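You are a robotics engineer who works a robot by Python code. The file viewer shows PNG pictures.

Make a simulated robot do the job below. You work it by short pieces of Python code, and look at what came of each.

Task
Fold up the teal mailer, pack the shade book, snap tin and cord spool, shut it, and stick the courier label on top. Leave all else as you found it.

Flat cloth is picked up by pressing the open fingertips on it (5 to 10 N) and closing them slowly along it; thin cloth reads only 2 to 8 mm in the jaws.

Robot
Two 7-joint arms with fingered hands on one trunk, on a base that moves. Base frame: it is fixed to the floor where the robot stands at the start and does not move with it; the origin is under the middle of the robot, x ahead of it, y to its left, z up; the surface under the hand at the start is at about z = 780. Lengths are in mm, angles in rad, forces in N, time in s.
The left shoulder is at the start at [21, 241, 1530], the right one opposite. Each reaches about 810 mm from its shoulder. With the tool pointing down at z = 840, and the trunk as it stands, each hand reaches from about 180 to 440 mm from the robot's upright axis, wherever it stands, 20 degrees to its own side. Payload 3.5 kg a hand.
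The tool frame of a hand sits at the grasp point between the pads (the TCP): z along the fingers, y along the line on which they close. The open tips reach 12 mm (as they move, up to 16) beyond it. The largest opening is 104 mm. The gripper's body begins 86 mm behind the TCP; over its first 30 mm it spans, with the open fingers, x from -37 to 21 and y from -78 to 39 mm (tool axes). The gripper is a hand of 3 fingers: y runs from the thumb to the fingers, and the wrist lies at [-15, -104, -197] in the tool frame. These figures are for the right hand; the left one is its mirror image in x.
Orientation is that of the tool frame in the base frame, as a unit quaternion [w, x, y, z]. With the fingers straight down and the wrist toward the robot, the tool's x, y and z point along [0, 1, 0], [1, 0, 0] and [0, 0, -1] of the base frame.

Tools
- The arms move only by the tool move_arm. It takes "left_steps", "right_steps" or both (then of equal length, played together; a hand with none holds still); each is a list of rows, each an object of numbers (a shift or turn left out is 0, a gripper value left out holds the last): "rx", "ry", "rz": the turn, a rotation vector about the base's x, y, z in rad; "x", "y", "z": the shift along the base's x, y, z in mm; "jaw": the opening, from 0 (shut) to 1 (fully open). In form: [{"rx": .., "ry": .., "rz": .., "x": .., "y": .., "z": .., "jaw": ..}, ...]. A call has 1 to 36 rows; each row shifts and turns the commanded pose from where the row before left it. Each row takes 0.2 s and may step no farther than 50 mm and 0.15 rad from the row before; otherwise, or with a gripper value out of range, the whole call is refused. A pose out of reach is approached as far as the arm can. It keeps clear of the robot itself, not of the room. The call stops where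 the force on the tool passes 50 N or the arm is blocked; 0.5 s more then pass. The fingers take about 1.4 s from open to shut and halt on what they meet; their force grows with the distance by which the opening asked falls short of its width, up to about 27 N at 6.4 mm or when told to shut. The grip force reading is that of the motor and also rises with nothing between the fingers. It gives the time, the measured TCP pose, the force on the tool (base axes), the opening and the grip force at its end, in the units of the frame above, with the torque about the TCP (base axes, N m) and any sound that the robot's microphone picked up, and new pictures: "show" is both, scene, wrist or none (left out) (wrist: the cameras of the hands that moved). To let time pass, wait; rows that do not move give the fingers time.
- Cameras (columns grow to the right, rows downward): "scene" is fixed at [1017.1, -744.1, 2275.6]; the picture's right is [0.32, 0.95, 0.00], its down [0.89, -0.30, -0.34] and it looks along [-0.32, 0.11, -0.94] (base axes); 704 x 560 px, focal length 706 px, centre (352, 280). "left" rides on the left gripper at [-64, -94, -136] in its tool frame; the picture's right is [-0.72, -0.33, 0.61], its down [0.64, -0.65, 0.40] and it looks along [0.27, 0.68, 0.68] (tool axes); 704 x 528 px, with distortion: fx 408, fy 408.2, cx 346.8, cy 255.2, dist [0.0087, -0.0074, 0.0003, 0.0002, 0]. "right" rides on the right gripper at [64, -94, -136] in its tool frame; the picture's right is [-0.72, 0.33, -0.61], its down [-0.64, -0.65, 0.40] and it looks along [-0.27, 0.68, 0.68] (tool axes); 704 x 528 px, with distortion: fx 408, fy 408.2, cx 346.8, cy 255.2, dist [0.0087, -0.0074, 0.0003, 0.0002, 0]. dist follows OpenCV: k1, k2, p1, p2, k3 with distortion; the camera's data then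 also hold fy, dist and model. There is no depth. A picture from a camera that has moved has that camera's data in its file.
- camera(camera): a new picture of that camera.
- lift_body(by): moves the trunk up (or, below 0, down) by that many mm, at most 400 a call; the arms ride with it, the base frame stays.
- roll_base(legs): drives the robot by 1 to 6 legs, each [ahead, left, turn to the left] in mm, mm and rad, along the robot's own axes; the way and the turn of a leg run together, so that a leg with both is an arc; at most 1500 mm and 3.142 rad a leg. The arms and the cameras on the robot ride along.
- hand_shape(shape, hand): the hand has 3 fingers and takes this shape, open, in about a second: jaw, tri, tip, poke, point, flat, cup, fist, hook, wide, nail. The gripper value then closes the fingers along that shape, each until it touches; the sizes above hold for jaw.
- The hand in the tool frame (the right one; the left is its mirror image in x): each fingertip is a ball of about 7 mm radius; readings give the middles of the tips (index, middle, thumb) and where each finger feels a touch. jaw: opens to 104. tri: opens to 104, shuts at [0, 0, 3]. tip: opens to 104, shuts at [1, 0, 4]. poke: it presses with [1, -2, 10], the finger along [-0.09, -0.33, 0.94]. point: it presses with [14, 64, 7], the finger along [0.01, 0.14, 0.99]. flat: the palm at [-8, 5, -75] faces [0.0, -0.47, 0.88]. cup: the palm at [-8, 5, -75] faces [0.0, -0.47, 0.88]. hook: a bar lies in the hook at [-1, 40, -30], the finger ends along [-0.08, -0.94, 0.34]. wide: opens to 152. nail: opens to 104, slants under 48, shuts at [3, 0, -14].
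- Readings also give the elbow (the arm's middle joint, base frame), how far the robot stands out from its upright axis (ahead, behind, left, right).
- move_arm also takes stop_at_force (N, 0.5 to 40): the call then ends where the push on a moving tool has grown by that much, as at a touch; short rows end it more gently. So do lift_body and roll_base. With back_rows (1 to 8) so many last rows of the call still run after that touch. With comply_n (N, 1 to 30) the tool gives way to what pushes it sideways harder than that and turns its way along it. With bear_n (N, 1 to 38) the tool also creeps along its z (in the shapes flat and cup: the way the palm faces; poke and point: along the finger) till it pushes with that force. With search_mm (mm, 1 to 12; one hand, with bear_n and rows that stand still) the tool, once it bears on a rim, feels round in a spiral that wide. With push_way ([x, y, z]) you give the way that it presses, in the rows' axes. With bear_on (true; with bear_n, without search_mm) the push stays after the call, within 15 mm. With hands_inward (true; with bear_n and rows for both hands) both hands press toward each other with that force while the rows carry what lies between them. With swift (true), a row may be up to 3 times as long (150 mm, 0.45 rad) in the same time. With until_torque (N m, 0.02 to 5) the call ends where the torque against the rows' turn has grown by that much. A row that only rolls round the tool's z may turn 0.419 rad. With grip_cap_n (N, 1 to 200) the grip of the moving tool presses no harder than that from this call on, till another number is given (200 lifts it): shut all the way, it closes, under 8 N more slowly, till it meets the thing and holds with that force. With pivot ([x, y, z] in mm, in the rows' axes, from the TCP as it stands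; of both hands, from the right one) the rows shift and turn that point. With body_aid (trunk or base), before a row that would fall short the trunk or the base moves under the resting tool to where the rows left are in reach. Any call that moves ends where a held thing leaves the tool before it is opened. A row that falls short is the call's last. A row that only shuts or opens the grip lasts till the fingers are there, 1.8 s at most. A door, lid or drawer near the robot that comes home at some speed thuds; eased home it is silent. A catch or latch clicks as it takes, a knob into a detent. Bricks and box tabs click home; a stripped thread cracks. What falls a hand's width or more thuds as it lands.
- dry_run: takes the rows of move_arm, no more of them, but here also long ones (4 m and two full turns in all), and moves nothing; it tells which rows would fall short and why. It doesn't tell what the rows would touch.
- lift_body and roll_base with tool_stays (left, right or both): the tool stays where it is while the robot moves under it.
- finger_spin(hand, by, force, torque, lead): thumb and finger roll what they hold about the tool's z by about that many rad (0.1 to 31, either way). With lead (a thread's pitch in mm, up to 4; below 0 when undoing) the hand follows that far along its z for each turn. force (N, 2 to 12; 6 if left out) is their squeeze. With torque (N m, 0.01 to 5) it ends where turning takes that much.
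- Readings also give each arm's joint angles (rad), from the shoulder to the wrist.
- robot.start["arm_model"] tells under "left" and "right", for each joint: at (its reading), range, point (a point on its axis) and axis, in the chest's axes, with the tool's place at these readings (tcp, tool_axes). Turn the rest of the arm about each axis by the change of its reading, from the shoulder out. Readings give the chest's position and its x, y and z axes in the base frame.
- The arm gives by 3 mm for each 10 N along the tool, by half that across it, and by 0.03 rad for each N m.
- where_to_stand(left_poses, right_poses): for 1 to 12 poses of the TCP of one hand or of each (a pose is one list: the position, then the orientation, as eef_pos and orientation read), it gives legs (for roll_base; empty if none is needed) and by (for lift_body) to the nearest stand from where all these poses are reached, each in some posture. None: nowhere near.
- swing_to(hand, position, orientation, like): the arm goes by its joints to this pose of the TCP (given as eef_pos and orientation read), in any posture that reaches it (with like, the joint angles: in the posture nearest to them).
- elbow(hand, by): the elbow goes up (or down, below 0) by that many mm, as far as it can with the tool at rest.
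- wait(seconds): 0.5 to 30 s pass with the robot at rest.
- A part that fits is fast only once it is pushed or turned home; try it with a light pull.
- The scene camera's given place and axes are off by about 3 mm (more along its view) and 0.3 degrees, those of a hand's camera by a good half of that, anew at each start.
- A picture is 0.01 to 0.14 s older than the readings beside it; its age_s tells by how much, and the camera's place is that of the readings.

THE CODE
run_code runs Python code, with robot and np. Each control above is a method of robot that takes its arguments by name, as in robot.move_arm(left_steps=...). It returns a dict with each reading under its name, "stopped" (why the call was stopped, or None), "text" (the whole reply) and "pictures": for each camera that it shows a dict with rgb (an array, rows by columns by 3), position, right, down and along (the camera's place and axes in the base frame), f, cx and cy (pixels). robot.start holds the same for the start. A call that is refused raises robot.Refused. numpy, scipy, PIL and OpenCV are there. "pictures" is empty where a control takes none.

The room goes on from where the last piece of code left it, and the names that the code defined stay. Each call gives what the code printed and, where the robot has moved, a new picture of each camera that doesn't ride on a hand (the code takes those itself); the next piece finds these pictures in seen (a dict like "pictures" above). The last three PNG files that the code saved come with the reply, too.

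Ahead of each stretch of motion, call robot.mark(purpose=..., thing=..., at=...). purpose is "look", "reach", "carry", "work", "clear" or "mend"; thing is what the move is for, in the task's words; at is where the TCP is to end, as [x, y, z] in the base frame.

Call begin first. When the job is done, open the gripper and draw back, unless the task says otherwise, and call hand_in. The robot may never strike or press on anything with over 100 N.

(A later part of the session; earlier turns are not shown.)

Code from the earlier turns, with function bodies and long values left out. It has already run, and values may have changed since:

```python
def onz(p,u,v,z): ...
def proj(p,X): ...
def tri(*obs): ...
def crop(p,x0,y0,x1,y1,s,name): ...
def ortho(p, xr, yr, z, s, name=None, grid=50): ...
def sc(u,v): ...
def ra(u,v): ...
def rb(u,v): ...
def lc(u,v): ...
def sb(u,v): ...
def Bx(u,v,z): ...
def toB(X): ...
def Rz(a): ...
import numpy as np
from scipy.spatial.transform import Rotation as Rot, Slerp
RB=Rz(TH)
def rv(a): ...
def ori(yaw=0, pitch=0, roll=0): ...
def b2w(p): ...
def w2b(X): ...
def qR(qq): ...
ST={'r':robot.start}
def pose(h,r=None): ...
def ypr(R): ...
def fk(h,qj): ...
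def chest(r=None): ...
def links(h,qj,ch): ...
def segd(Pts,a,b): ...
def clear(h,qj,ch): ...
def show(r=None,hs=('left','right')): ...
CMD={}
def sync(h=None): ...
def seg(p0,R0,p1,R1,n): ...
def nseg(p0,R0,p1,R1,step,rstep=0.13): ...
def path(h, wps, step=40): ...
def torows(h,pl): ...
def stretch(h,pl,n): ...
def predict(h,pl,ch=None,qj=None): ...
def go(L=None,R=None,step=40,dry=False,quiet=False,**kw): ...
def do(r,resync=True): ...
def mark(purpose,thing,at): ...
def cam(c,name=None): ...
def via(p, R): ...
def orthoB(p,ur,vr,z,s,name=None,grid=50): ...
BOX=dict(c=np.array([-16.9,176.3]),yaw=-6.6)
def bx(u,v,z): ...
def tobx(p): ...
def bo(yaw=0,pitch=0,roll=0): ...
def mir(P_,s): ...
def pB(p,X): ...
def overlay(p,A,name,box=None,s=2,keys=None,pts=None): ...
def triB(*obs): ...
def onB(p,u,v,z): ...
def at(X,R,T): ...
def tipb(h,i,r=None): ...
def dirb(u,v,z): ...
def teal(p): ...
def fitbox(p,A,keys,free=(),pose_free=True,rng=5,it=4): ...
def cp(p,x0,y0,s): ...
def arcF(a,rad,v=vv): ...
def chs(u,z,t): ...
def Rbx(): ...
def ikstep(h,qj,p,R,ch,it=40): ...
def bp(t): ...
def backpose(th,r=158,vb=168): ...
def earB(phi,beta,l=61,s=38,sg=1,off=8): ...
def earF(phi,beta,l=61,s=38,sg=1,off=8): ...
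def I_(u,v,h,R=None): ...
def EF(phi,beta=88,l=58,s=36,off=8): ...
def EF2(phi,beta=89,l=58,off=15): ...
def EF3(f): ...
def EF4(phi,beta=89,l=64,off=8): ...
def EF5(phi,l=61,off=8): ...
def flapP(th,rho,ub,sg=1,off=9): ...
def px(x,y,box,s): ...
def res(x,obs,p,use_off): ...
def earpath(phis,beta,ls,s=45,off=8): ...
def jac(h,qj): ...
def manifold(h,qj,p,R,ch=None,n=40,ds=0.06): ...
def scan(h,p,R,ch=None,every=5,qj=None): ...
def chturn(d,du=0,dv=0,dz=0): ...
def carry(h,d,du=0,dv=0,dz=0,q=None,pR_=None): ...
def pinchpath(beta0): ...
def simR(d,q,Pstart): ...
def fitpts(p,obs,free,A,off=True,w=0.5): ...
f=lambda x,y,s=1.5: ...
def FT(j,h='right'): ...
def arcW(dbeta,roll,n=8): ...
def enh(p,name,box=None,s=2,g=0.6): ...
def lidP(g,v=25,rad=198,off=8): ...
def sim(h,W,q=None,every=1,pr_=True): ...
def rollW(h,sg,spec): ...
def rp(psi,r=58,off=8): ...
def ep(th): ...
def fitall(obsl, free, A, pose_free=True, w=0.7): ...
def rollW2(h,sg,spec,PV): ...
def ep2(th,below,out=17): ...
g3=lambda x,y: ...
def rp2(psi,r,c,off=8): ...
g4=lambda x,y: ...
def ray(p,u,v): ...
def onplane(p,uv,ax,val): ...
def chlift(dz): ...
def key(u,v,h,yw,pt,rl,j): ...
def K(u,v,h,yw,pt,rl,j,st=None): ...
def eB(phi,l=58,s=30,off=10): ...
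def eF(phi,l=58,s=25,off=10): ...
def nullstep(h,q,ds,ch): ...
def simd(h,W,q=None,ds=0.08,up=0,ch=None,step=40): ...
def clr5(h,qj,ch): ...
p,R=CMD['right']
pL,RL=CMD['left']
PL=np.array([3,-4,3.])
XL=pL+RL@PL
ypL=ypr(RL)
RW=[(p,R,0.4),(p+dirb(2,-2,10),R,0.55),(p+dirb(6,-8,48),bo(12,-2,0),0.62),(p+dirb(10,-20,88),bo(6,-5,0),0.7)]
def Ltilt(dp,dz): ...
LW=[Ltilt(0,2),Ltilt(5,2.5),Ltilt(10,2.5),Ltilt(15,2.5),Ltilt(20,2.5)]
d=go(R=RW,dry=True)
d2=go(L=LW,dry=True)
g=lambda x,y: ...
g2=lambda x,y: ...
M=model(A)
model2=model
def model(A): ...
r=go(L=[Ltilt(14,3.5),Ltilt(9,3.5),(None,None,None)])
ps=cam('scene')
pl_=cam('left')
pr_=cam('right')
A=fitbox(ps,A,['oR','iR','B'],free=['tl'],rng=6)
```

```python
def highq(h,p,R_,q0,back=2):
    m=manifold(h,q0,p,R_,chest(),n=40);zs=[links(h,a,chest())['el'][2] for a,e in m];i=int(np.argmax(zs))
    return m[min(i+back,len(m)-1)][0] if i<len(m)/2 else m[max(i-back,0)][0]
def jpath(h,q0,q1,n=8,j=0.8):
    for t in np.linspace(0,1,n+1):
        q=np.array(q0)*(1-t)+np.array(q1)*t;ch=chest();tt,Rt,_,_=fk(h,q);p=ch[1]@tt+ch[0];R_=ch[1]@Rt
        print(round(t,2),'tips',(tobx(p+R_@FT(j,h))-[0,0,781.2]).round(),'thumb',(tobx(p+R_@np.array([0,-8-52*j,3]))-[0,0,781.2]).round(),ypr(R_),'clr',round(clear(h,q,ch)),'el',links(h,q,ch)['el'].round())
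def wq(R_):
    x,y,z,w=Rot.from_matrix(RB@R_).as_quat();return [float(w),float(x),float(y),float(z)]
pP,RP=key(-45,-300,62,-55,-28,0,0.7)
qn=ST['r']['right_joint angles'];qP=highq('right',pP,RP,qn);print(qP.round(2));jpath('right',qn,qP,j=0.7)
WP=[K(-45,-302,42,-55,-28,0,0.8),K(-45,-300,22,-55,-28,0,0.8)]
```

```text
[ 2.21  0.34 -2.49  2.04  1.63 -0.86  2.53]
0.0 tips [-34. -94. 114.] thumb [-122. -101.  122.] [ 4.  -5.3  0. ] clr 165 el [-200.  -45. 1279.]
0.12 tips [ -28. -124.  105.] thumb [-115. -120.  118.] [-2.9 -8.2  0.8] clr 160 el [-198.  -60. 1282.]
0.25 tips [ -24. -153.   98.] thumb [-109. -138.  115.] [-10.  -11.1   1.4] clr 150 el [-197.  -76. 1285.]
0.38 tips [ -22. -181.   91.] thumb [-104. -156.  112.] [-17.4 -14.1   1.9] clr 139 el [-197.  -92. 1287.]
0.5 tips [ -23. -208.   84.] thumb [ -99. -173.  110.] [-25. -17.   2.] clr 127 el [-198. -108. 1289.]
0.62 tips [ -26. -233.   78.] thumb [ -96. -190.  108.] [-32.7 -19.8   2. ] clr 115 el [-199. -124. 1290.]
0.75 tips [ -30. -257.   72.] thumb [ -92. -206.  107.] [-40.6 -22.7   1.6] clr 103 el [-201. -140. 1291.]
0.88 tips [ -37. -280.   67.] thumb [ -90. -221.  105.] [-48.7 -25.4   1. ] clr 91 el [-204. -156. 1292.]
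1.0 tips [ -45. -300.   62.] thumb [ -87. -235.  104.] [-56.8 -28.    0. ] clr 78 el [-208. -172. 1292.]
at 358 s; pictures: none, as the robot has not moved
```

```python
mark('reach','teal mailer: right side flap',WP[-1][0])
r=robot.swing_to(hand='right',position=[float(x) for x in b2w(pP)],orientation=wq(RP),like=[float(x) for x in qP]);ST['r']=r;sync('right');show(r,('right',))
LW=[Ltilt(12,4),Ltilt(15,4.5),Ltilt(17.5,4.5)]
WP=[K(-45,-303,48,-55,-28,0,0.8),K(-45,-303,35,-55,-28,0,0.8),K(-45,-301,23,-55,-28,0,0.8)]
d=go(L=LW,R=WP,dry=True)
if d['text'].count('every row is in reach')>=1 and 'fall short' not in d['text'] and clear('right',r['right_joint angles'],chest())>65:
    r=go(L=LW,R=WP);print(r['left_moment'])
    ps=cam('scene');pl_=cam('left');pr_=cam('right')
    A.update(tl=9,eFR=96,eBR=92);A=fitbox(ps,A,['oR','iR','B'],free=['tl'],rng=6)
    overlay(ps,A,'s.png',box=(340,170,640,330),s=4,keys=['oR','iR','B','F','eFR','eBR']);overlay(pr_,A,'r.png',s=1.5,keys=['oR','iR','B','F','eFR','eBR'])
    print([tipb('right',i) for i in range(3)])
```

```text
t 359.9 stopped: None {}
R [-141.1   22.7  867.2] ypr [-56.6 -28.2   0.2] F [-0.1  0.5  0.1] w 72.5 gf 0.0 jaw el [-202. -198. 1262.] clr 70
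   tips [[-115.9, -4.5, 843.9], [-129.6, -14.3, 841.9], [-163.8, 56.9, 885.9]] q [2.11, 0.45, -2.35, 2.04, 1.54, -1.01, 2.53]
   extra {'left_touch': [[-3.3, 2.3, 3.3], [7.1, 2.5, 1.9], [-0.4, -7.8, 3.8]], 'stops so far': 1}
left pred clr [514, 514, 514] maxerr 0 elbow [-346.  600. 1039.] q [ 0.99  0.86 -1.13  1.12 -0.81  1.26  1.28] sh-wr 522
right pred clr [63, 56, 50] maxerr 0 elbow [-196. -189. 1240.] q [ 2.03  0.41 -2.38  2.    1.46 -0.97  2.59] sh-wr 362
3 rows; every row is in reach
left fingertips at the last pose, as now bent (base frame): [[614.0, -128.0, 791.0], [626.0, -132.0, 790.0], [625.0, -114.0, 785.0]]
right fingertips at the last pose, as now bent (base frame): [[470.0, -510.0, 806.0], [454.0, -516.0, 806.0], [444.0, -438.0, 848.0]]
t 361.2 stopped: None {}
L [-91.6 412.7 796.2] ypr [-91.3  23.3   4.3] F [-0.6  2.1  9.4] w 3.6 gf 26.8 jaw el [-342.  595. 1042.] clr 515
   tips [[-97.5, 406.0, 794.6], [-82.0, 405.9, 795.3], [-91.6, 422.4, 789.6]] q [0.98, 0.84, -1.12, 1.08, -0.82, 1.28, 1.26]
R [-147.4   26.5  829.8] ypr [-56.8 -27.7  -0.2] F [0.  0.6 0.3] w 82.3 gf 0.1 jaw el [-197. -209. 1211.] clr 41
   tips [[-120.3, -3.8, 803.6], [-134.0, -14.8, 802.7], [-171.9, 64.4, 851.2]] q [1.91, 0.49, -2.24, 2.0, 1.38, -1.11, 2.57]
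   extra {'left_touch': [[-6.1, 2.0, 3.4], [9.9, 2.4, 2.8], [0.1, -7.6, 4.1]], "left joints allow a turn about the tool's z of": [6.283, -1.047], "right joints allow a turn about the tool's z of": [1.571, -6.283], 'stops so far': 1}
[0.15, -0.06, 0.0]
fit [-69.4 286.9] -1.93 {'tl': np.float64(9.4)} n 34 rms 0.87
[array([ -41.1, -292.2,  803.6]), array([ -54.4, -303.6,  802.7]), array([ -95. , -225.8,  851.2])]
at 361 s; pictures: scene, s.png, r.png
```

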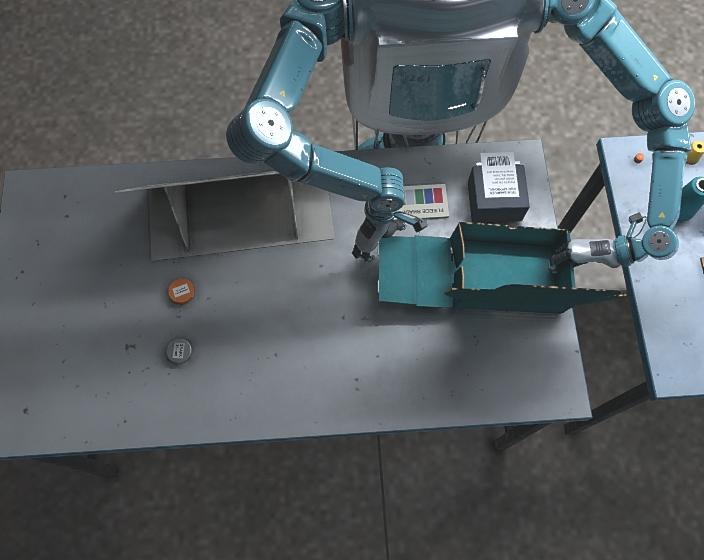

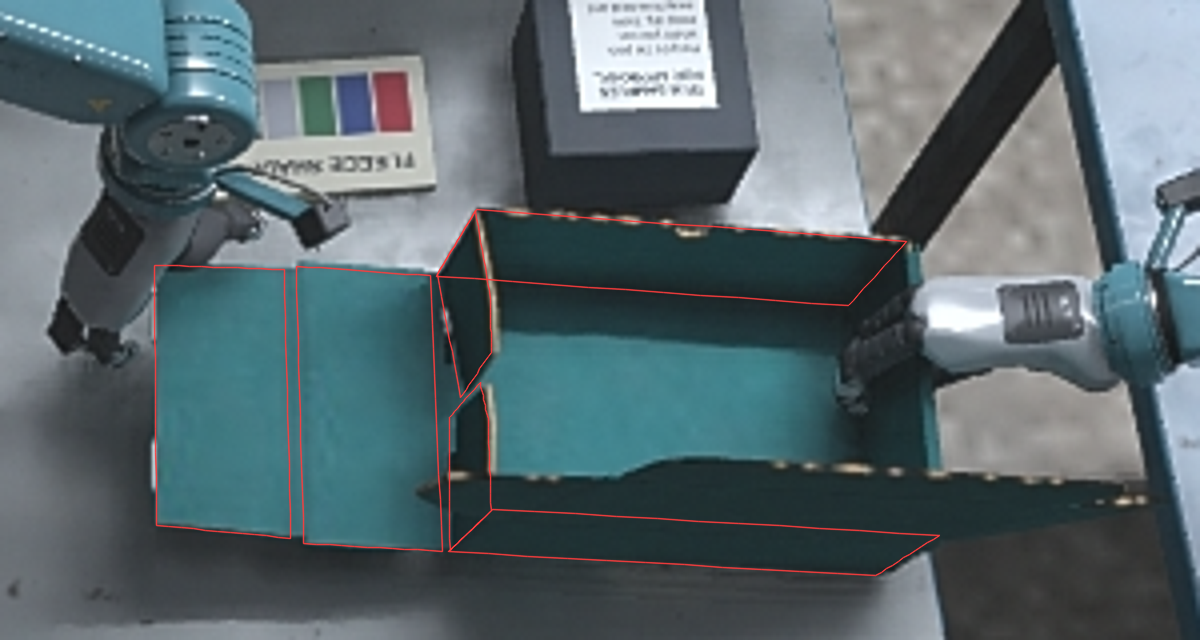

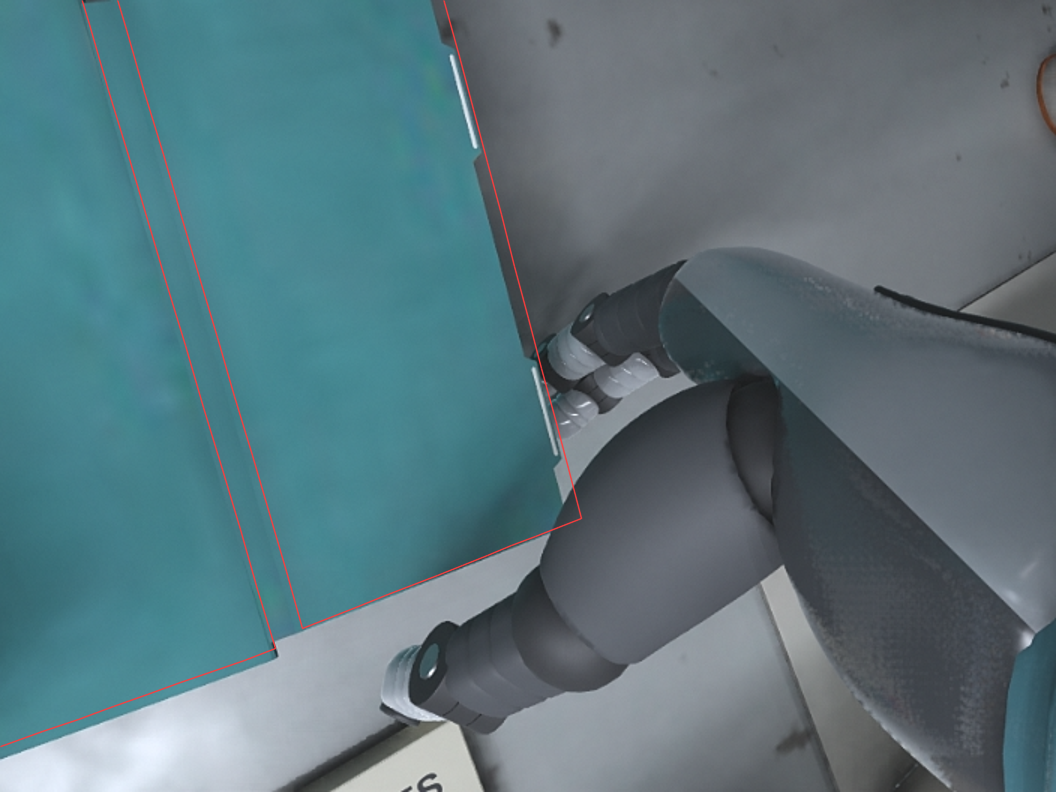

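```python
BOX['c']=np.array([-70.8,288.8]);BOX['yaw']=-1.9
def fp(al,rho,tau=0,off=13):
    a=np.radians(al);t=np.radians(tau);hv,hh=-126+252*np.cos(t),252*np.sin(t)
    return -(hv+rho*np.cos(a)+off*np.sin(a)),hh+rho*np.sin(a)-8*np.cos(a)
spec=[(-53,-293,46,-55,-28,0.55),(-55,-271,51,-55,-28,0.55),(-55,*fp(17,146,6.3),-55,-28,0.55),(-55,*fp(25,144,3.1),-52,-26,0.55),(-54,*fp(34,141),-46,-23,0.55),(-53,*fp(45,137),-39.5,-19,0.56),(-52,*fp(56,133,0,15),-33,-15,0.58)]
RW=[K(u,v,h,yw,pt,0,j,50) for u,v,h,yw,pt,j in spec];print(np.round(spec))
LW=[Ltilt(17.5,4.5),Ltilt(17.5,4.5),Ltilt(14.5,4.3),Ltilt(11,4),Ltilt(7.5,3.5),Ltilt(6,3.2),Ltilt(6,3.2)]
print(len(path('right',RW)),len(path('left',LW)),[(tobx(w[0]+w[1]@np.array([0,-8-52*w[2],3]))-[0,0,781.2]).round().tolist() for w in RW])
simd('right',RW,ds=0.09)
d=go(L=LW,R=RW,dry=True)
```

```text
[[ -53. -293.   46.  -55.  -28.    1.]
 [ -55. -271.   51.  -55.  -28.    1.]
 [ -55. -268.   63.  -55.  -28.    1.]
 [ -55. -262.   67.  -52.  -26.    1.]
 [ -54. -250.   72.  -46.  -23.    1.]
 [ -53. -232.   91.  -40.  -19.    1.]
 [ -52. -213.  106.  -33.  -15.    1.]]
9 7 [[-87.0, -240.0, 80.0], [-89.0, -218.0, 85.0], [-89.0, -214.0, 97.0], [-93.0, -209.0, 99.0], [-98.0, -201.0, 101.0], [-105.0, -186.0, 116.0], [-112.0, -171.0, 126.0]]
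clr,elz,wr_u,err [(46, 1211, -160, 0), (53, 1201, -161, 0), (57, 1197, -161, 0), (58, 1189, -167, 0), (60, 1183, -176, 0), (63, 1177, -183, 0), (65, 1172, -191, 0), (64, 1165, -199, 0), (62, 1157, -207, 0)] [ 1.67  0.34 -1.72  2.04  1.19 -1.72  2.37]
left pred clr [515, 515, 515, 515, 515, 515, 515, 515, 515] maxerr 0 elbow [-348.  610. 1057.] q [ 1.05  0.91 -1.21  1.31 -1.01  1.12  1.49] sh-wr 495
right pred clr [49, 62, 70, 78, 87, 99, 110, 119, 129] maxerr 0 elbow [-190. -121. 1265.] q [ 2.07  0.2  -2.12  2.04  1.42 -1.29  2.49] sh-wr 353
9 rows; every row is in reach
left fingertips at the last pose, as now bent (base frame): [[613.0, -130.0, 786.0], [628.0, -135.0, 787.0], [625.0, -115.0, 785.0]]
right fingertips at the last pose, as now bent (base frame): [[498.0, -435.0, 884.0], [486.0, -446.0, 883.0], [436.0, -364.0, 910.0]]
at 361 s; pictures: scene
```

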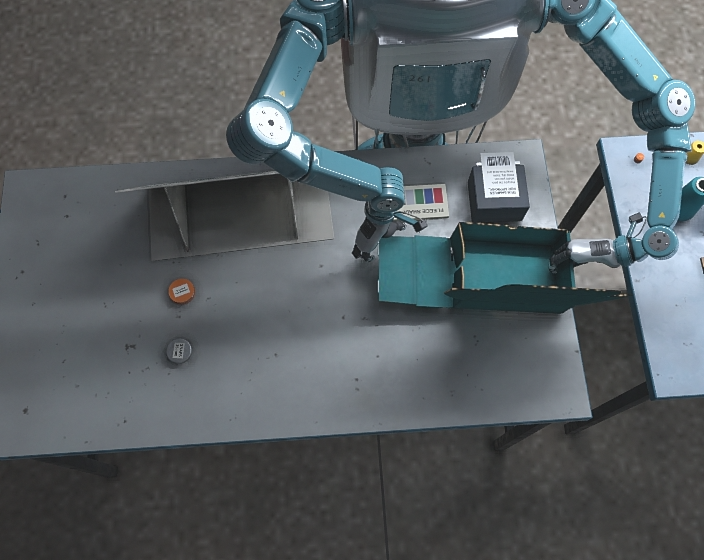

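```python
spec=[(-53,-293,46,-55,-28,0.55),(-55,-271,51,-55,-28,0.55),(-55,*fp(17,146,6.3),-55,-28,0.55),(-55,*fp(25,144,3.1),-52,-26,0.55),(-54,*fp(34,141),-46,-23,0.55),(-53,*fp(45,137),-40,-19.5,0.56),(-52,*fp(56,133,0,15),-34,-16,0.58)]
RW=[K(u,v,h,yw,pt,0,j,50) for u,v,h,yw,pt,j in spec]
print(len(path('right',RW)))
d=go(L=LW,R=RW,dry=True)
if 'every row is in reach' in d['text'] and len(path('right',RW))==7:
    mark('work','teal mailer: right side flap',RW[-1][0])
    r=go(L=LW,R=RW);print(r['left_moment'])
    ps=cam('scene');pl_=cam('left');pr_=cam('right')
    A.update(tl=0.5,oR=52,kR=5)
    overlay(ps,A,'s.png',box=(340,170,640,330),s=4,keys=['oR','iR','B','F']);overlay(pr_,A,'r.png',s=1.5,keys=['oR','iR','B','F','eFR','eBR'])
    print([tipb('right',i) for i in range(3)])
```

```text
7
left pred clr [515, 515, 515, 515, 515, 515, 515] maxerr 0 elbow [-348.  610. 1057.] q [ 1.05  0.91 -1.21  1.31 -1.01  1.12  1.49] sh-wr 495
right pred clr [49, 62, 70, 78, 87, 110, 129] maxerr 0 elbow [-190. -124. 1265.] q [ 2.07  0.21 -2.12  2.03  1.44 -1.29  2.48] sh-wr 355
7 rows; every row is in reach
left fingertips at the last pose, as now bent (base frame): [[613.0, -130.0, 786.0], [628.0, -135.0, 787.0], [624.0, -115.0, 785.0]]
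right fingertips at the last pose, as now bent (base frame): [[498.0, -435.0, 883.0], [485.0, -446.0, 883.0], [437.0, -363.0, 911.0]]
t 363.0 stopped: None {}
L [-90.8 410.1 795.7] ypr [-91.4  12.1   4.1] F [ 0.3  1.8 10.9] w 3.8 gf 27.1 jaw el [-341.  605. 1056.] clr 515
   tips [[-97.8, 404.8, 792.7], [-78.5, 403.6, 794.9], [-90.6, 422.0, 791.4]] q [1.05, 0.9, -1.21, 1.27, -1.0, 1.13, 1.46]
R [-158.3   98.7  900.3] ypr [-36.1 -15.8  -0.1] F [ 0.4 -2.4 -0.3] w 61.3 gf 0.0 jaw el [-187. -130. 1251.] clr 122
   tips [[-122.2, 81.1, 884.2], [-136.8, 69.6, 886.6], [-188.6, 121.5, 907.6]] q [2.02, 0.22, -2.08, 2.03, 1.41, -1.34, 2.49]
   extra {'left_touch': [[-5.6, 1.2, 2.7], [13.6, 2.3, 2.6], [0.3, -8.3, 3.3]], 'right_touch': [[14.7, 43.5, -34.9], None, None], "left joints allow a turn about the tool's z of": [5.76, -0.873], "right joints allow a turn about the tool's z of": [1.571, -1.571], 'stops so far': 1}
[0.09, 0.0, -0.07]
[array([ -44.5, -209.3,  884.2]), array([ -58.7, -221.3,  886.6]), array([-112.1, -171.1,  907.6])]
at 363 s; pictures: scene, s.png, r.png
```

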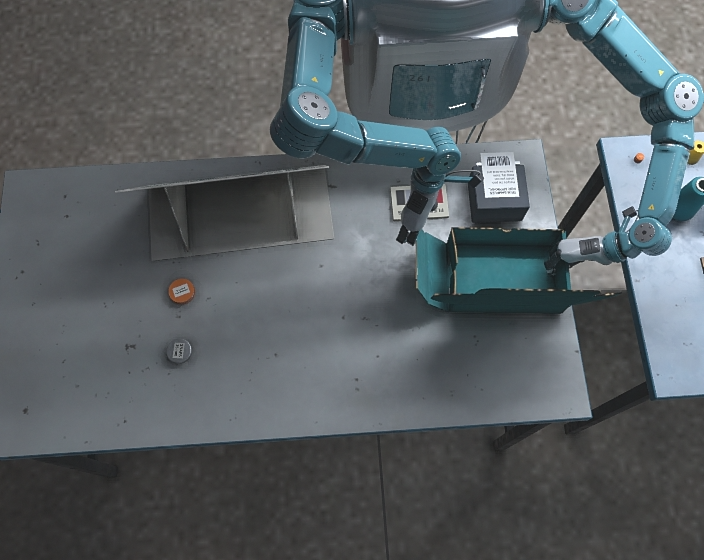

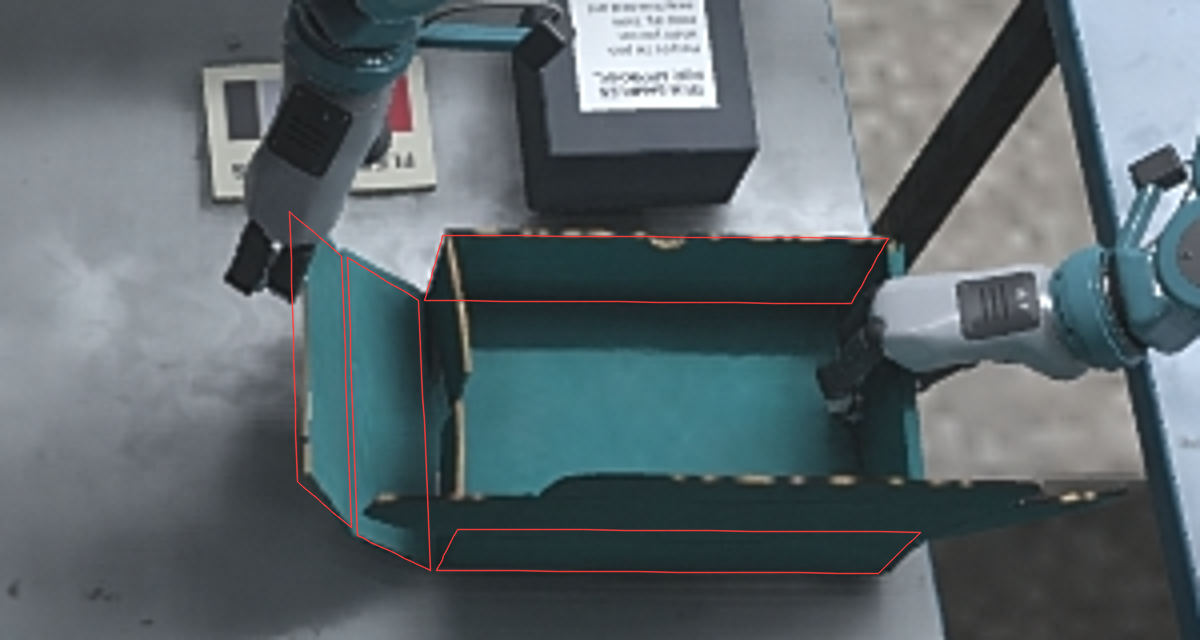

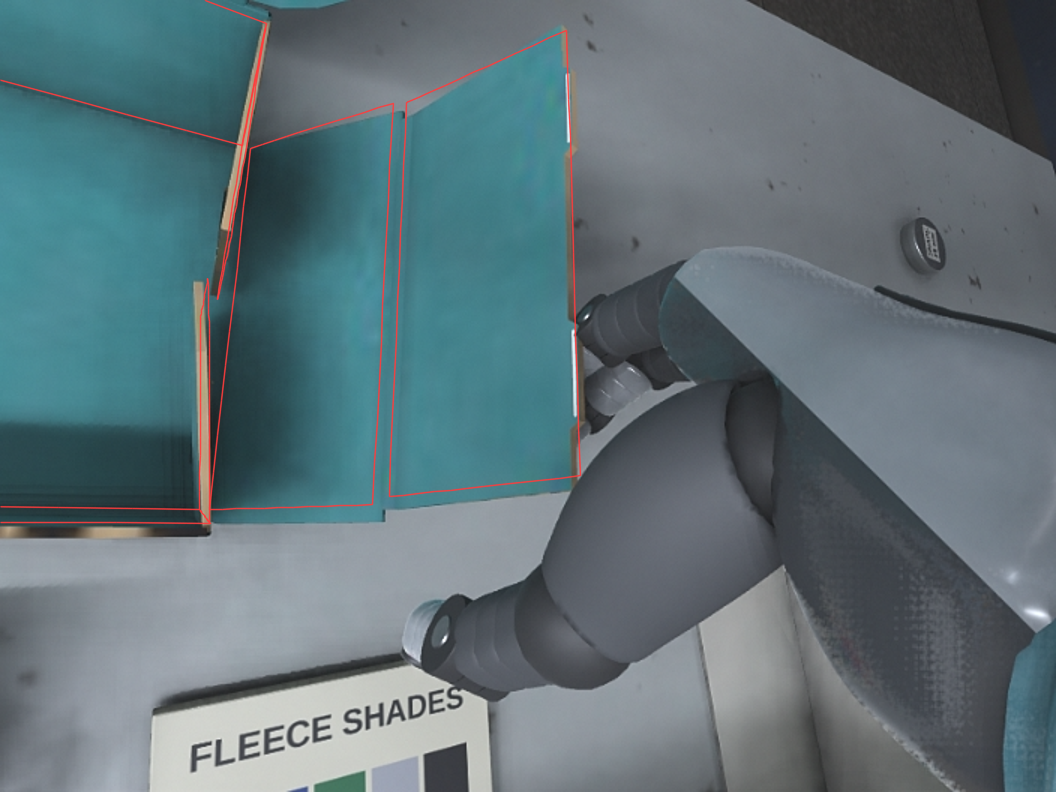

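```python
spec=[(-52,-204,111,-26,-14,0,.6),(-52,-193,116,-18.5,-12,0,.62),(-52,-182,121,-11,-10,0,.64),(-52,-172,124,-3.5,-8,0,.65),(-51,-163,126,4,-6,0,.66),(-51,-154,128,11.5,-4,0,.67),(-50,-145,129,19,-2,0,.68),(-48,-134,130,26.5,0,0,.68),(-46,-123,129,34,2,-1,.68),
(-44,-114,126,41.5,4,-1.5,.68),(-41,-106,122,49,5,-2,.68),(-39,-99,117,56.5,6,-3,.68),(-36,-92,112,64,6,-4,.68),(-33,-86,106,71.5,6,-4.5,.68),(-31,-80.5,100,79,6,-5,.68),
(-30,-75,88,85,4,-6,.65),(-29,-73.5,75,87,1,-6,.6),(-28,-75.3,61.4,88,0,-6,.54),(-28,-80.4,48.7,88,0,-6,.46),(-28,-89,39.4,88,0,-6,.36)]
_nseg=nseg
def nseg(p0,R0,p1,R1,step,rstep=0.148): return _nseg(p0,R0,p1,R1,step,rstep)
RW=[K(*s_,50) for s_ in spec];print(len(path('right',RW)))
q=simd('right',RW,ds=0.04);q=simd('right',RW,ds=0.09)
d=go(R=RW,dry=True)
```

```text
20
clr,elz,wr_u,err [(124, 1254, -215, 0), (126, 1254, -226, 0), (126, 1253, -237, 0), (123, 1251, -245, 0), (118, 1248, -251, 0), (111, 1244, -255, 0), (103, 1239, -255, 0), (94, 1233, -251, 0), (85, 1226, -246, 0), (73, 1218, -237, 0), (64, 1212, -222, 0), (57, 1208, -207, 0), (58, 1211, -188, 0), (62, 1219, -167, 0), (73, 1235, -145, 0), (92, 1254, -130, 0), (108, 1267, -123, 0), (108, 1261, -119, 0), (100, 1247, -119, 0), (92, 1238, -119, 0)] [ 2.    0.08 -2.52  1.69  0.94 -0.    0.76]
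clr,elz,wr_u,err [(120, 1247, -215, 0), (117, 1240, -226, 0), (113, 1232, -237, 0), (106, 1223, -245, 0), (96, 1212, -251, 0), (86, 1201, -255, 0), (74, 1189, -255, 0), (63, 1176, -251, 0), (51, 1163, -246, 0), (38, 1149, -237, 0), (28, 1139, -222, 0), (20, 1130, -207, 0), (18, 1127, -188, 0), (20, 1125, -167, 0), (23, 1124, -145, 0), (23, 1118, -130, 0), (15, 1108, -123, 0), (-1, 1092, -119, 0), (-18, 1075, -119, 0), (-33, 1061, -119, 0)] [ 1.3   0.44 -1.54  1.69  1.21 -0.82 -0.23]
right pred clr [127, 132, 135, 136, 133, 129, 122, 115, 108, 96, 87, 79, 79, 80, 85, 96, 108, 107, 99, 92] maxerr 0 elbow [-182.  -95. 1237.] q [ 2.    0.08 -2.52  1.69  0.34 -0.    1.36] sh-wr 428
20 rows; every row is in reach
right fingertips at the last pose, as now bent (base frame): [[546.0, -304.0, 819.0], [561.0, -315.0, 821.0], [523.0, -381.0, 820.0]]
at 363 s; pictures: scene
```

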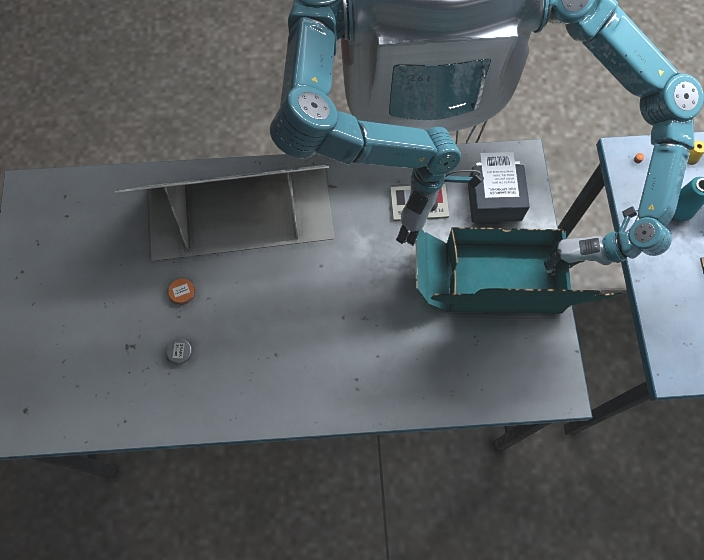

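```python
mark('work','teal mailer: right side flap',RW[7][0])
r=go(R=RW[:8]);show(r,('left',));print(r['left_moment'])
ps=cam('scene');pl_=cam('left');pr_=cam('right')
A.update(tl=0,oR=84,kR=12)
overlay(ps,A,'s.png',box=(380,180,640,330),s=4.5,keys=['oR','iR','B','F']);overlay(pr_,A,'r.png',s=1.5,keys=['oR','iR','B','F','eFR','eBR']);overlay(pl_,A,'l.png',box=(100,0,460,250),s=3,keys=['oR','iR','F'])
print([tipb('right',i) for i in range(3)])
```

```text
t 365.1 stopped: None {}
R [-165.3  140.1  913.5] ypr [24.5  0.5 -0.4] F [ 1.3 -0.8 -0.1] w 69.3 gf 0.1 jaw el [-190. -142. 1256.] clr 106
   tips [[-128.0, 163.8, 911.8], [-122.1, 146.5, 909.7], [-204.3, 121.9, 910.8]] q [2.06, 0.27, -2.12, 2.28, 0.8, -1.13, 1.91]
   extra {'left_touch': [[-5.7, 1.2, 2.3], [8.2, 1.3, 2.0], [-0.8, -7.5, 3.5]], 'right_touch': [[14.1, 51.1, -11.2], None, None], "right joints allow a turn about the tool's z of": [1.571, -1.047], 'stops so far': 1}
t 365.1 stopped: None {}
L [-91.  410.5 795.1] ypr [-91.2  12.2   4.2] F [ 1.9 -0.1 10.6] w 4.4 gf 27.2 jaw el [-345.  611. 1055.] clr 513
   tips [[-98.0, 405.2, 792.1], [-83.3, 405.0, 793.7], [-90.8, 422.5, 790.7]] q [1.05, 0.91, -1.21, 1.29, -1.0, 1.13, 1.48]
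   extra {'left_touch': [[-5.7, 1.2, 2.3], [8.2, 1.3, 2.0], [-0.8, -7.5, 3.5]], 'right_touch': [[14.1, 51.1, -11.2], None, None], "right joints allow a turn about the tool's z of": [1.571, -1.047], 'stops so far': 1}
[0.11, 0.02, 0.0]
[array([ -53. , -126.8,  911.8]), array([ -46.5, -143.9,  909.7]), array([-127.9, -171.2,  910.8])]
at 365 s; pictures: scene, s.png, r.png, l.png
```

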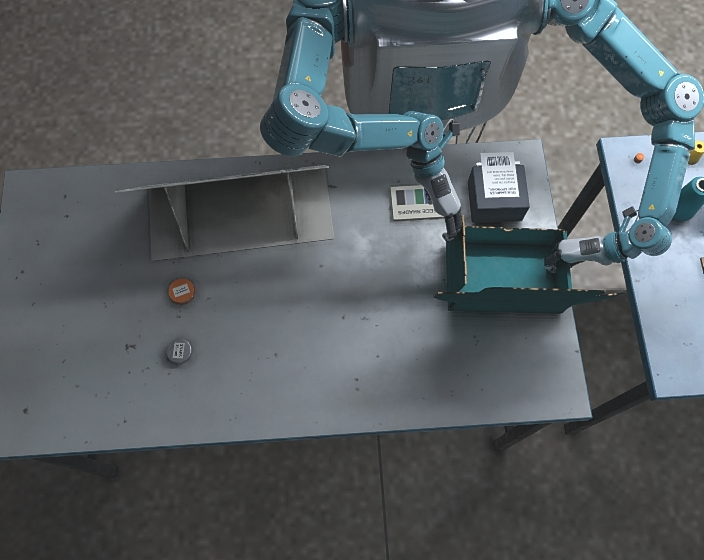

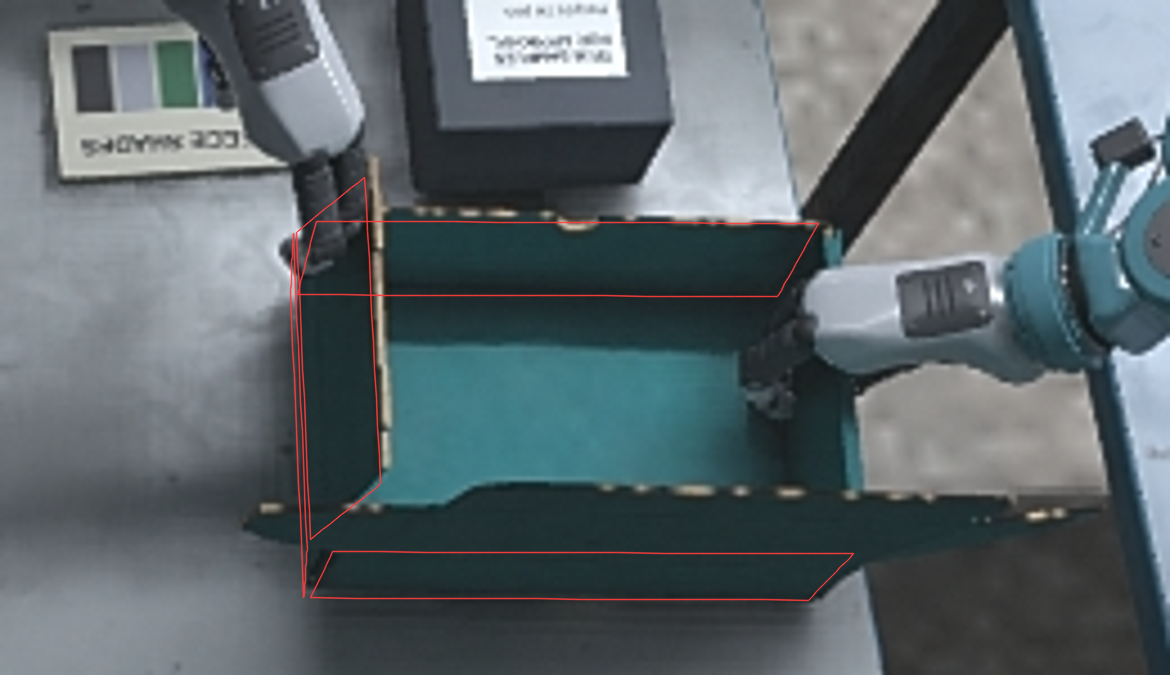

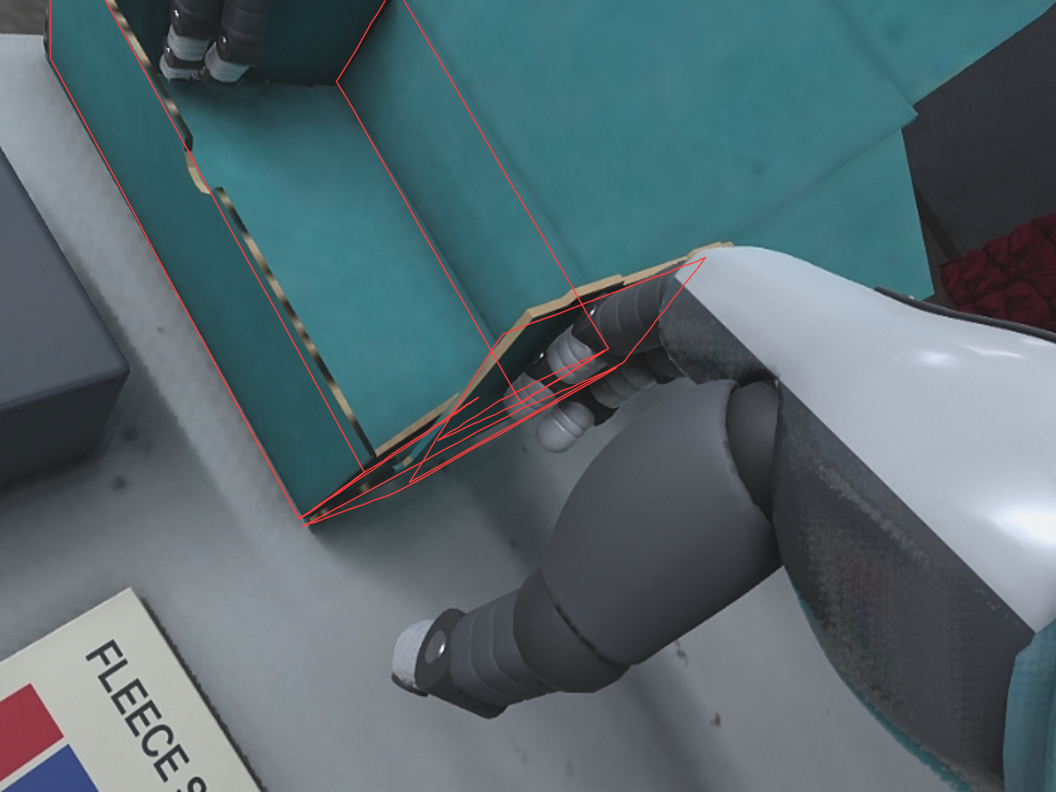

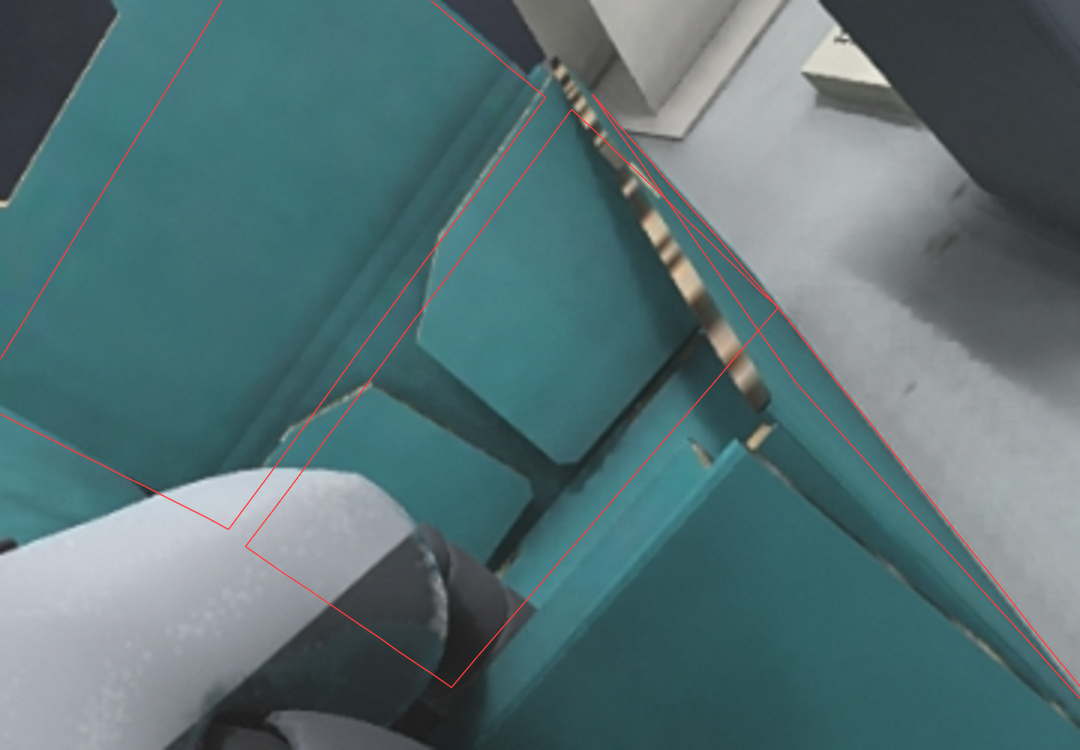

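```python
g=lambda x,y:px(x,y,(380,180),4.5);g3=lambda x,y:px(x,y,(100,0),3);g2=lambda x,y:px(x,y,(0,0),1.5)
obs=[(('iR',3),g(373,160)),(('iR',2),g(386,468)),(('F',2),g(820,224)),(('B',3),g(810,601))]
obl=[(('F',1),g3(553,60)),(('eFR',2),g3(418,340)),(('eFR',1),g3(566,463)),(('eBR',2),g3(372,383)),(('eBR',1),g3(533,484)),(('F',2),g3(768,412))]
obr=[(('F',0),g2(308,522)),(('F',1),g2(375,455)),(('iR',3),g2(528,312)),(('iR',2),g2(733,243)),(('base',2),g2(337,82))]
A.update(tl=2)
A=fitall([(ps,obs,False),(pl_,obl,True),(pr_,obr,True)],['tl','oR','kR','F','eFR','eBR'],A)
print(np.array([tobx(x)-[0,0,781.2] for x in model(A)['iR']]).round(1));print([tipb('right',i) for i in range(3)])
overlay(ps,A,'s.png',box=(380,180,640,330),s=4.5,keys=['oR','iR','B','F']);overlay(pr_,A,'r.png',s=1.5,keys=['oR','iR','B','F','eFR','eBR'])
```

```text
c [-71.5 286.7] yaw -2.41 {'tl': 2.9, 'oR': 86.5, 'kR': 7.2, 'F': 86.1, 'eFR': 94.0, 'eBR': 87.9} off [ 1.5 -0.2  0.7 -0.7 -1.  -0.3] res [-0.5  0.  -0.3  0.2  0.7  0.6 -1.7 -0.1  1.  -0.1  0.5 -0.8 -0.1 -0.7
 -0.3 -0.4  0.5  3.9 -1.1  3.   0.4  0.3  0.  -0.5 -0.7 -0.2 -0.3 -1.3
  0.5  0.6  0.2 -0.3 -0.5  0.  -0.2 -0. ]
[[ -78.5 -125.6   96.7]
 [  78.5 -125.6   96.7]
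 [  75.5 -108.1  168.1]
 [ -75.5 -108.1  168.1]]
[array([ -51.3, -125.2,  911.8]), array([ -44.7, -142.2,  909.7]), array([-125.8, -170.2,  910.8])]
at 365 s; pictures: s.png, r.png
```

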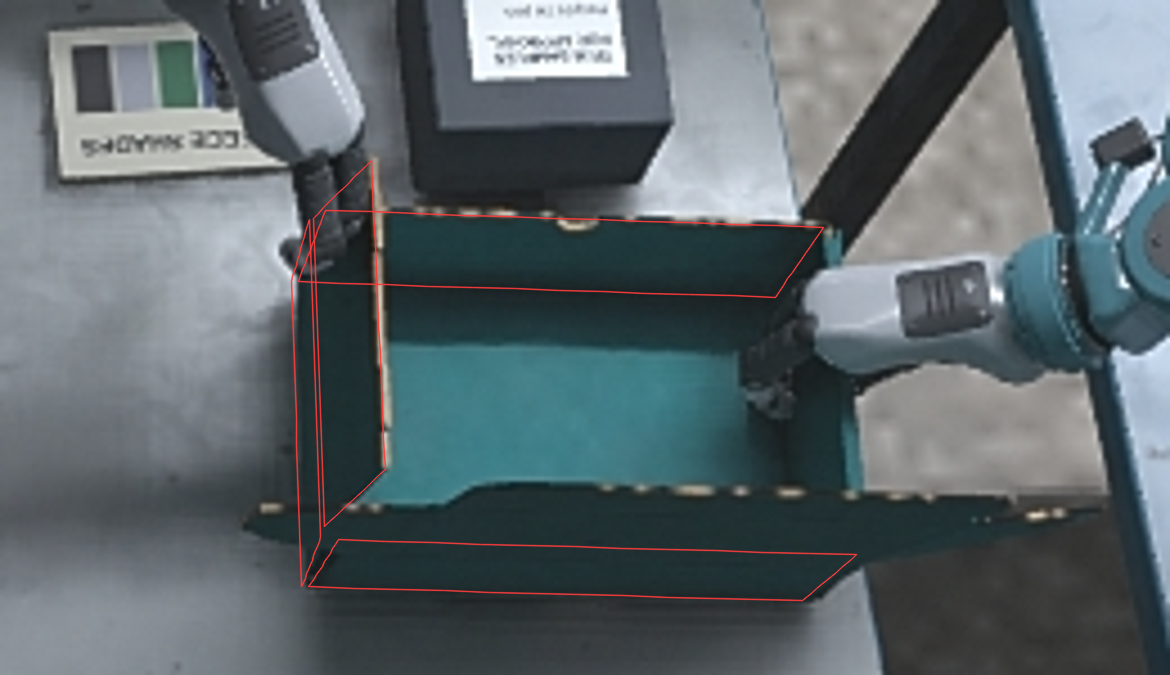

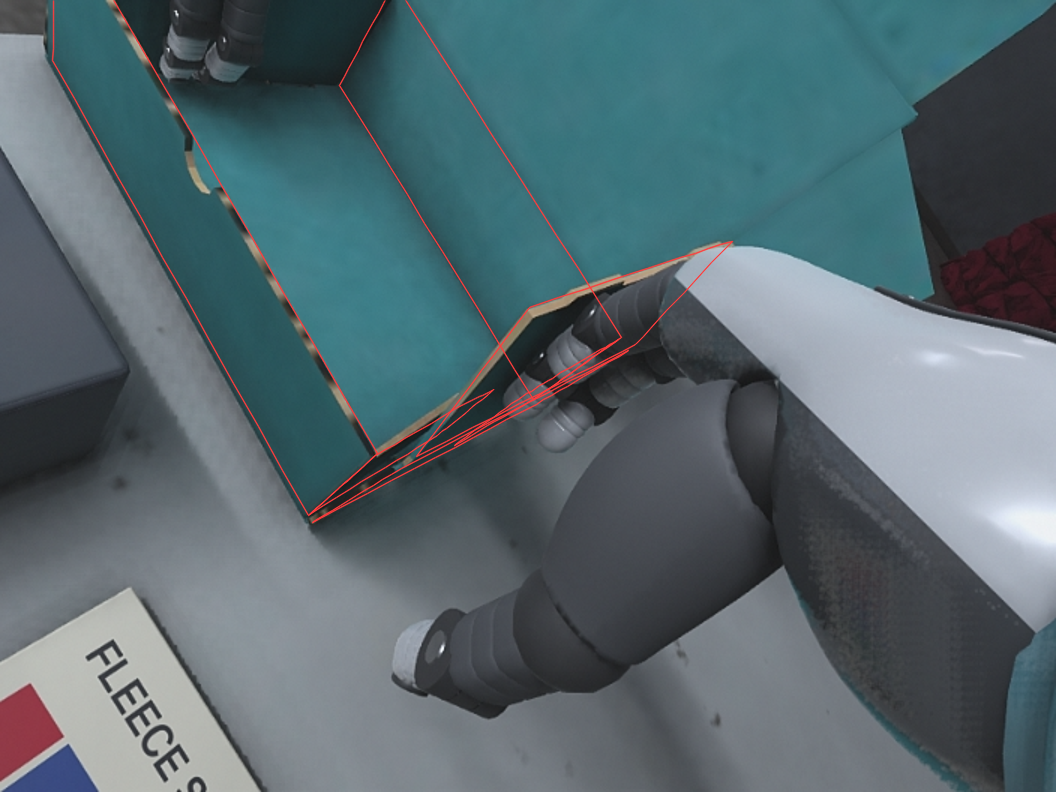

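```python
BOX['c']=np.array([-71.5,287.5])
RW=[K(*s_,50) for s_ in spec[8:15]]
LW=[Ltilt(4,3),Ltilt(2.5,3)]+[Ltilt(1.5,3)]*5
q=simd('right',RW,ds=0.04);q=simd('right',RW,ds=0.09)
d=go(L=LW,R=RW,dry=True)
if 'every row is in reach' in d['text'] and 'short' not in d['text']:
    mark('work','teal mailer: right side wall',RW[-1][0])
    r=go(L=LW,R=RW);print(r['left_moment'])
    ps=cam('scene');pl_=cam('left');pr_=cam('right')
    A.update(tl=0,oR=90,kR=36)
    overlay(ps,A,'s.png',box=(380,180,640,330),s=4.5,keys=['oR','iR','B','F']);overlay(pr_,A,'r.png',s=1.5,keys=['oR','iR','B','F','eFR','eBR']);overlay(pl_,A,'l.png',box=(100,0,460,250),s=3,keys=['oR','iR','F'])
    print([tipb('right',i) for i in range(3)])
```

```text
clr,elz,wr_u,err [(98, 1251, -249, 0), (84, 1241, -240, 0), (74, 1235, -225, 0), (65, 1229, -210, 0), (65, 1231, -191, 0), (68, 1236, -169, 0), (76, 1245, -148, 0)] [ 2.04  0.33 -2.33  1.93  0.7  -0.22  1.02]
clr,elz,wr_u,err [(94, 1244, -249, 0), (78, 1227, -240, 0), (65, 1215, -225, 0), (55, 1204, -210, 0), (52, 1201, -191, 0), (54, 1203, -169, 0), (63, 1214, -148, 0)] [ 1.92  0.41 -2.18  1.93  0.96 -0.33  0.65]
left pred clr [513, 513, 513, 513, 513, 513, 513] maxerr 0 elbow [-346.  612. 1062.] q [ 1.09  0.93 -1.25  1.38 -1.09  1.08  1.59] sh-wr 484
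right pred clr [100, 89, 81, 73, 73, 76, 81] maxerr 0 elbow [-192. -153. 1257.] q [ 2.08  0.28 -2.39  1.93  0.48 -0.18  1.28] sh-wr 378
7 rows; every row is in reach
left fingertips at the last pose, as now bent (base frame): [[613.0, -129.0, 786.0], [626.0, -134.0, 787.0], [625.0, -114.0, 785.0]]
right fingertips at the last pose, as now bent (base frame): [[540.0, -310.0, 881.0], [554.0, -319.0, 881.0], [502.0, -386.0, 872.0]]
t 367.0 stopped: None {}
L [-91.7 409.3 794.1] ypr [-91.2   7.2   4.2] F [0.6 1.1 9.7] w 3.7 gf 26.7 jaw el [-343.  611. 1058.] clr 513
   tips [[-97.3, 405.2, 791.1], [-80.2, 403.7, 791.6], [-91.0, 422.9, 790.7]] q [1.09, 0.92, -1.25, 1.37, -1.1, 1.08, 1.59]
R [-120.4  168.4  880.6] ypr [76.4  6.2 -5.2] F [ 0.1 -0.8  2.2] w 71.5 gf 0.0 jaw el [-192. -153. 1256.] clr 79
   tips [[-115.9, 214.4, 881.1], [-98.8, 206.5, 882.0], [-129.5, 126.8, 873.6]] q [2.08, 0.29, -2.38, 1.95, 0.47, -0.2, 1.29]
   extra {'left_touch': [[-5.9, 0.0, 2.9], [12.1, 0.7, 2.5], [-0.4, -9.2, 2.9]], 'right_touch': [[10.8, 49.3, 11.0], None, None], "left joints allow a turn about the tool's z of": [5.585, -0.698], "right joints allow a turn about the tool's z of": [2.618, -6.283], 'stops so far': 1}
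[0.1, -0.03, -0.07]
[array([-41.3, -74.9, 881.1]), array([-23.9, -82.1, 882. ]), array([ -51.2, -163. ,  873.6])]
at 368 s; pictures: scene, s.png, r.png, l.png
```

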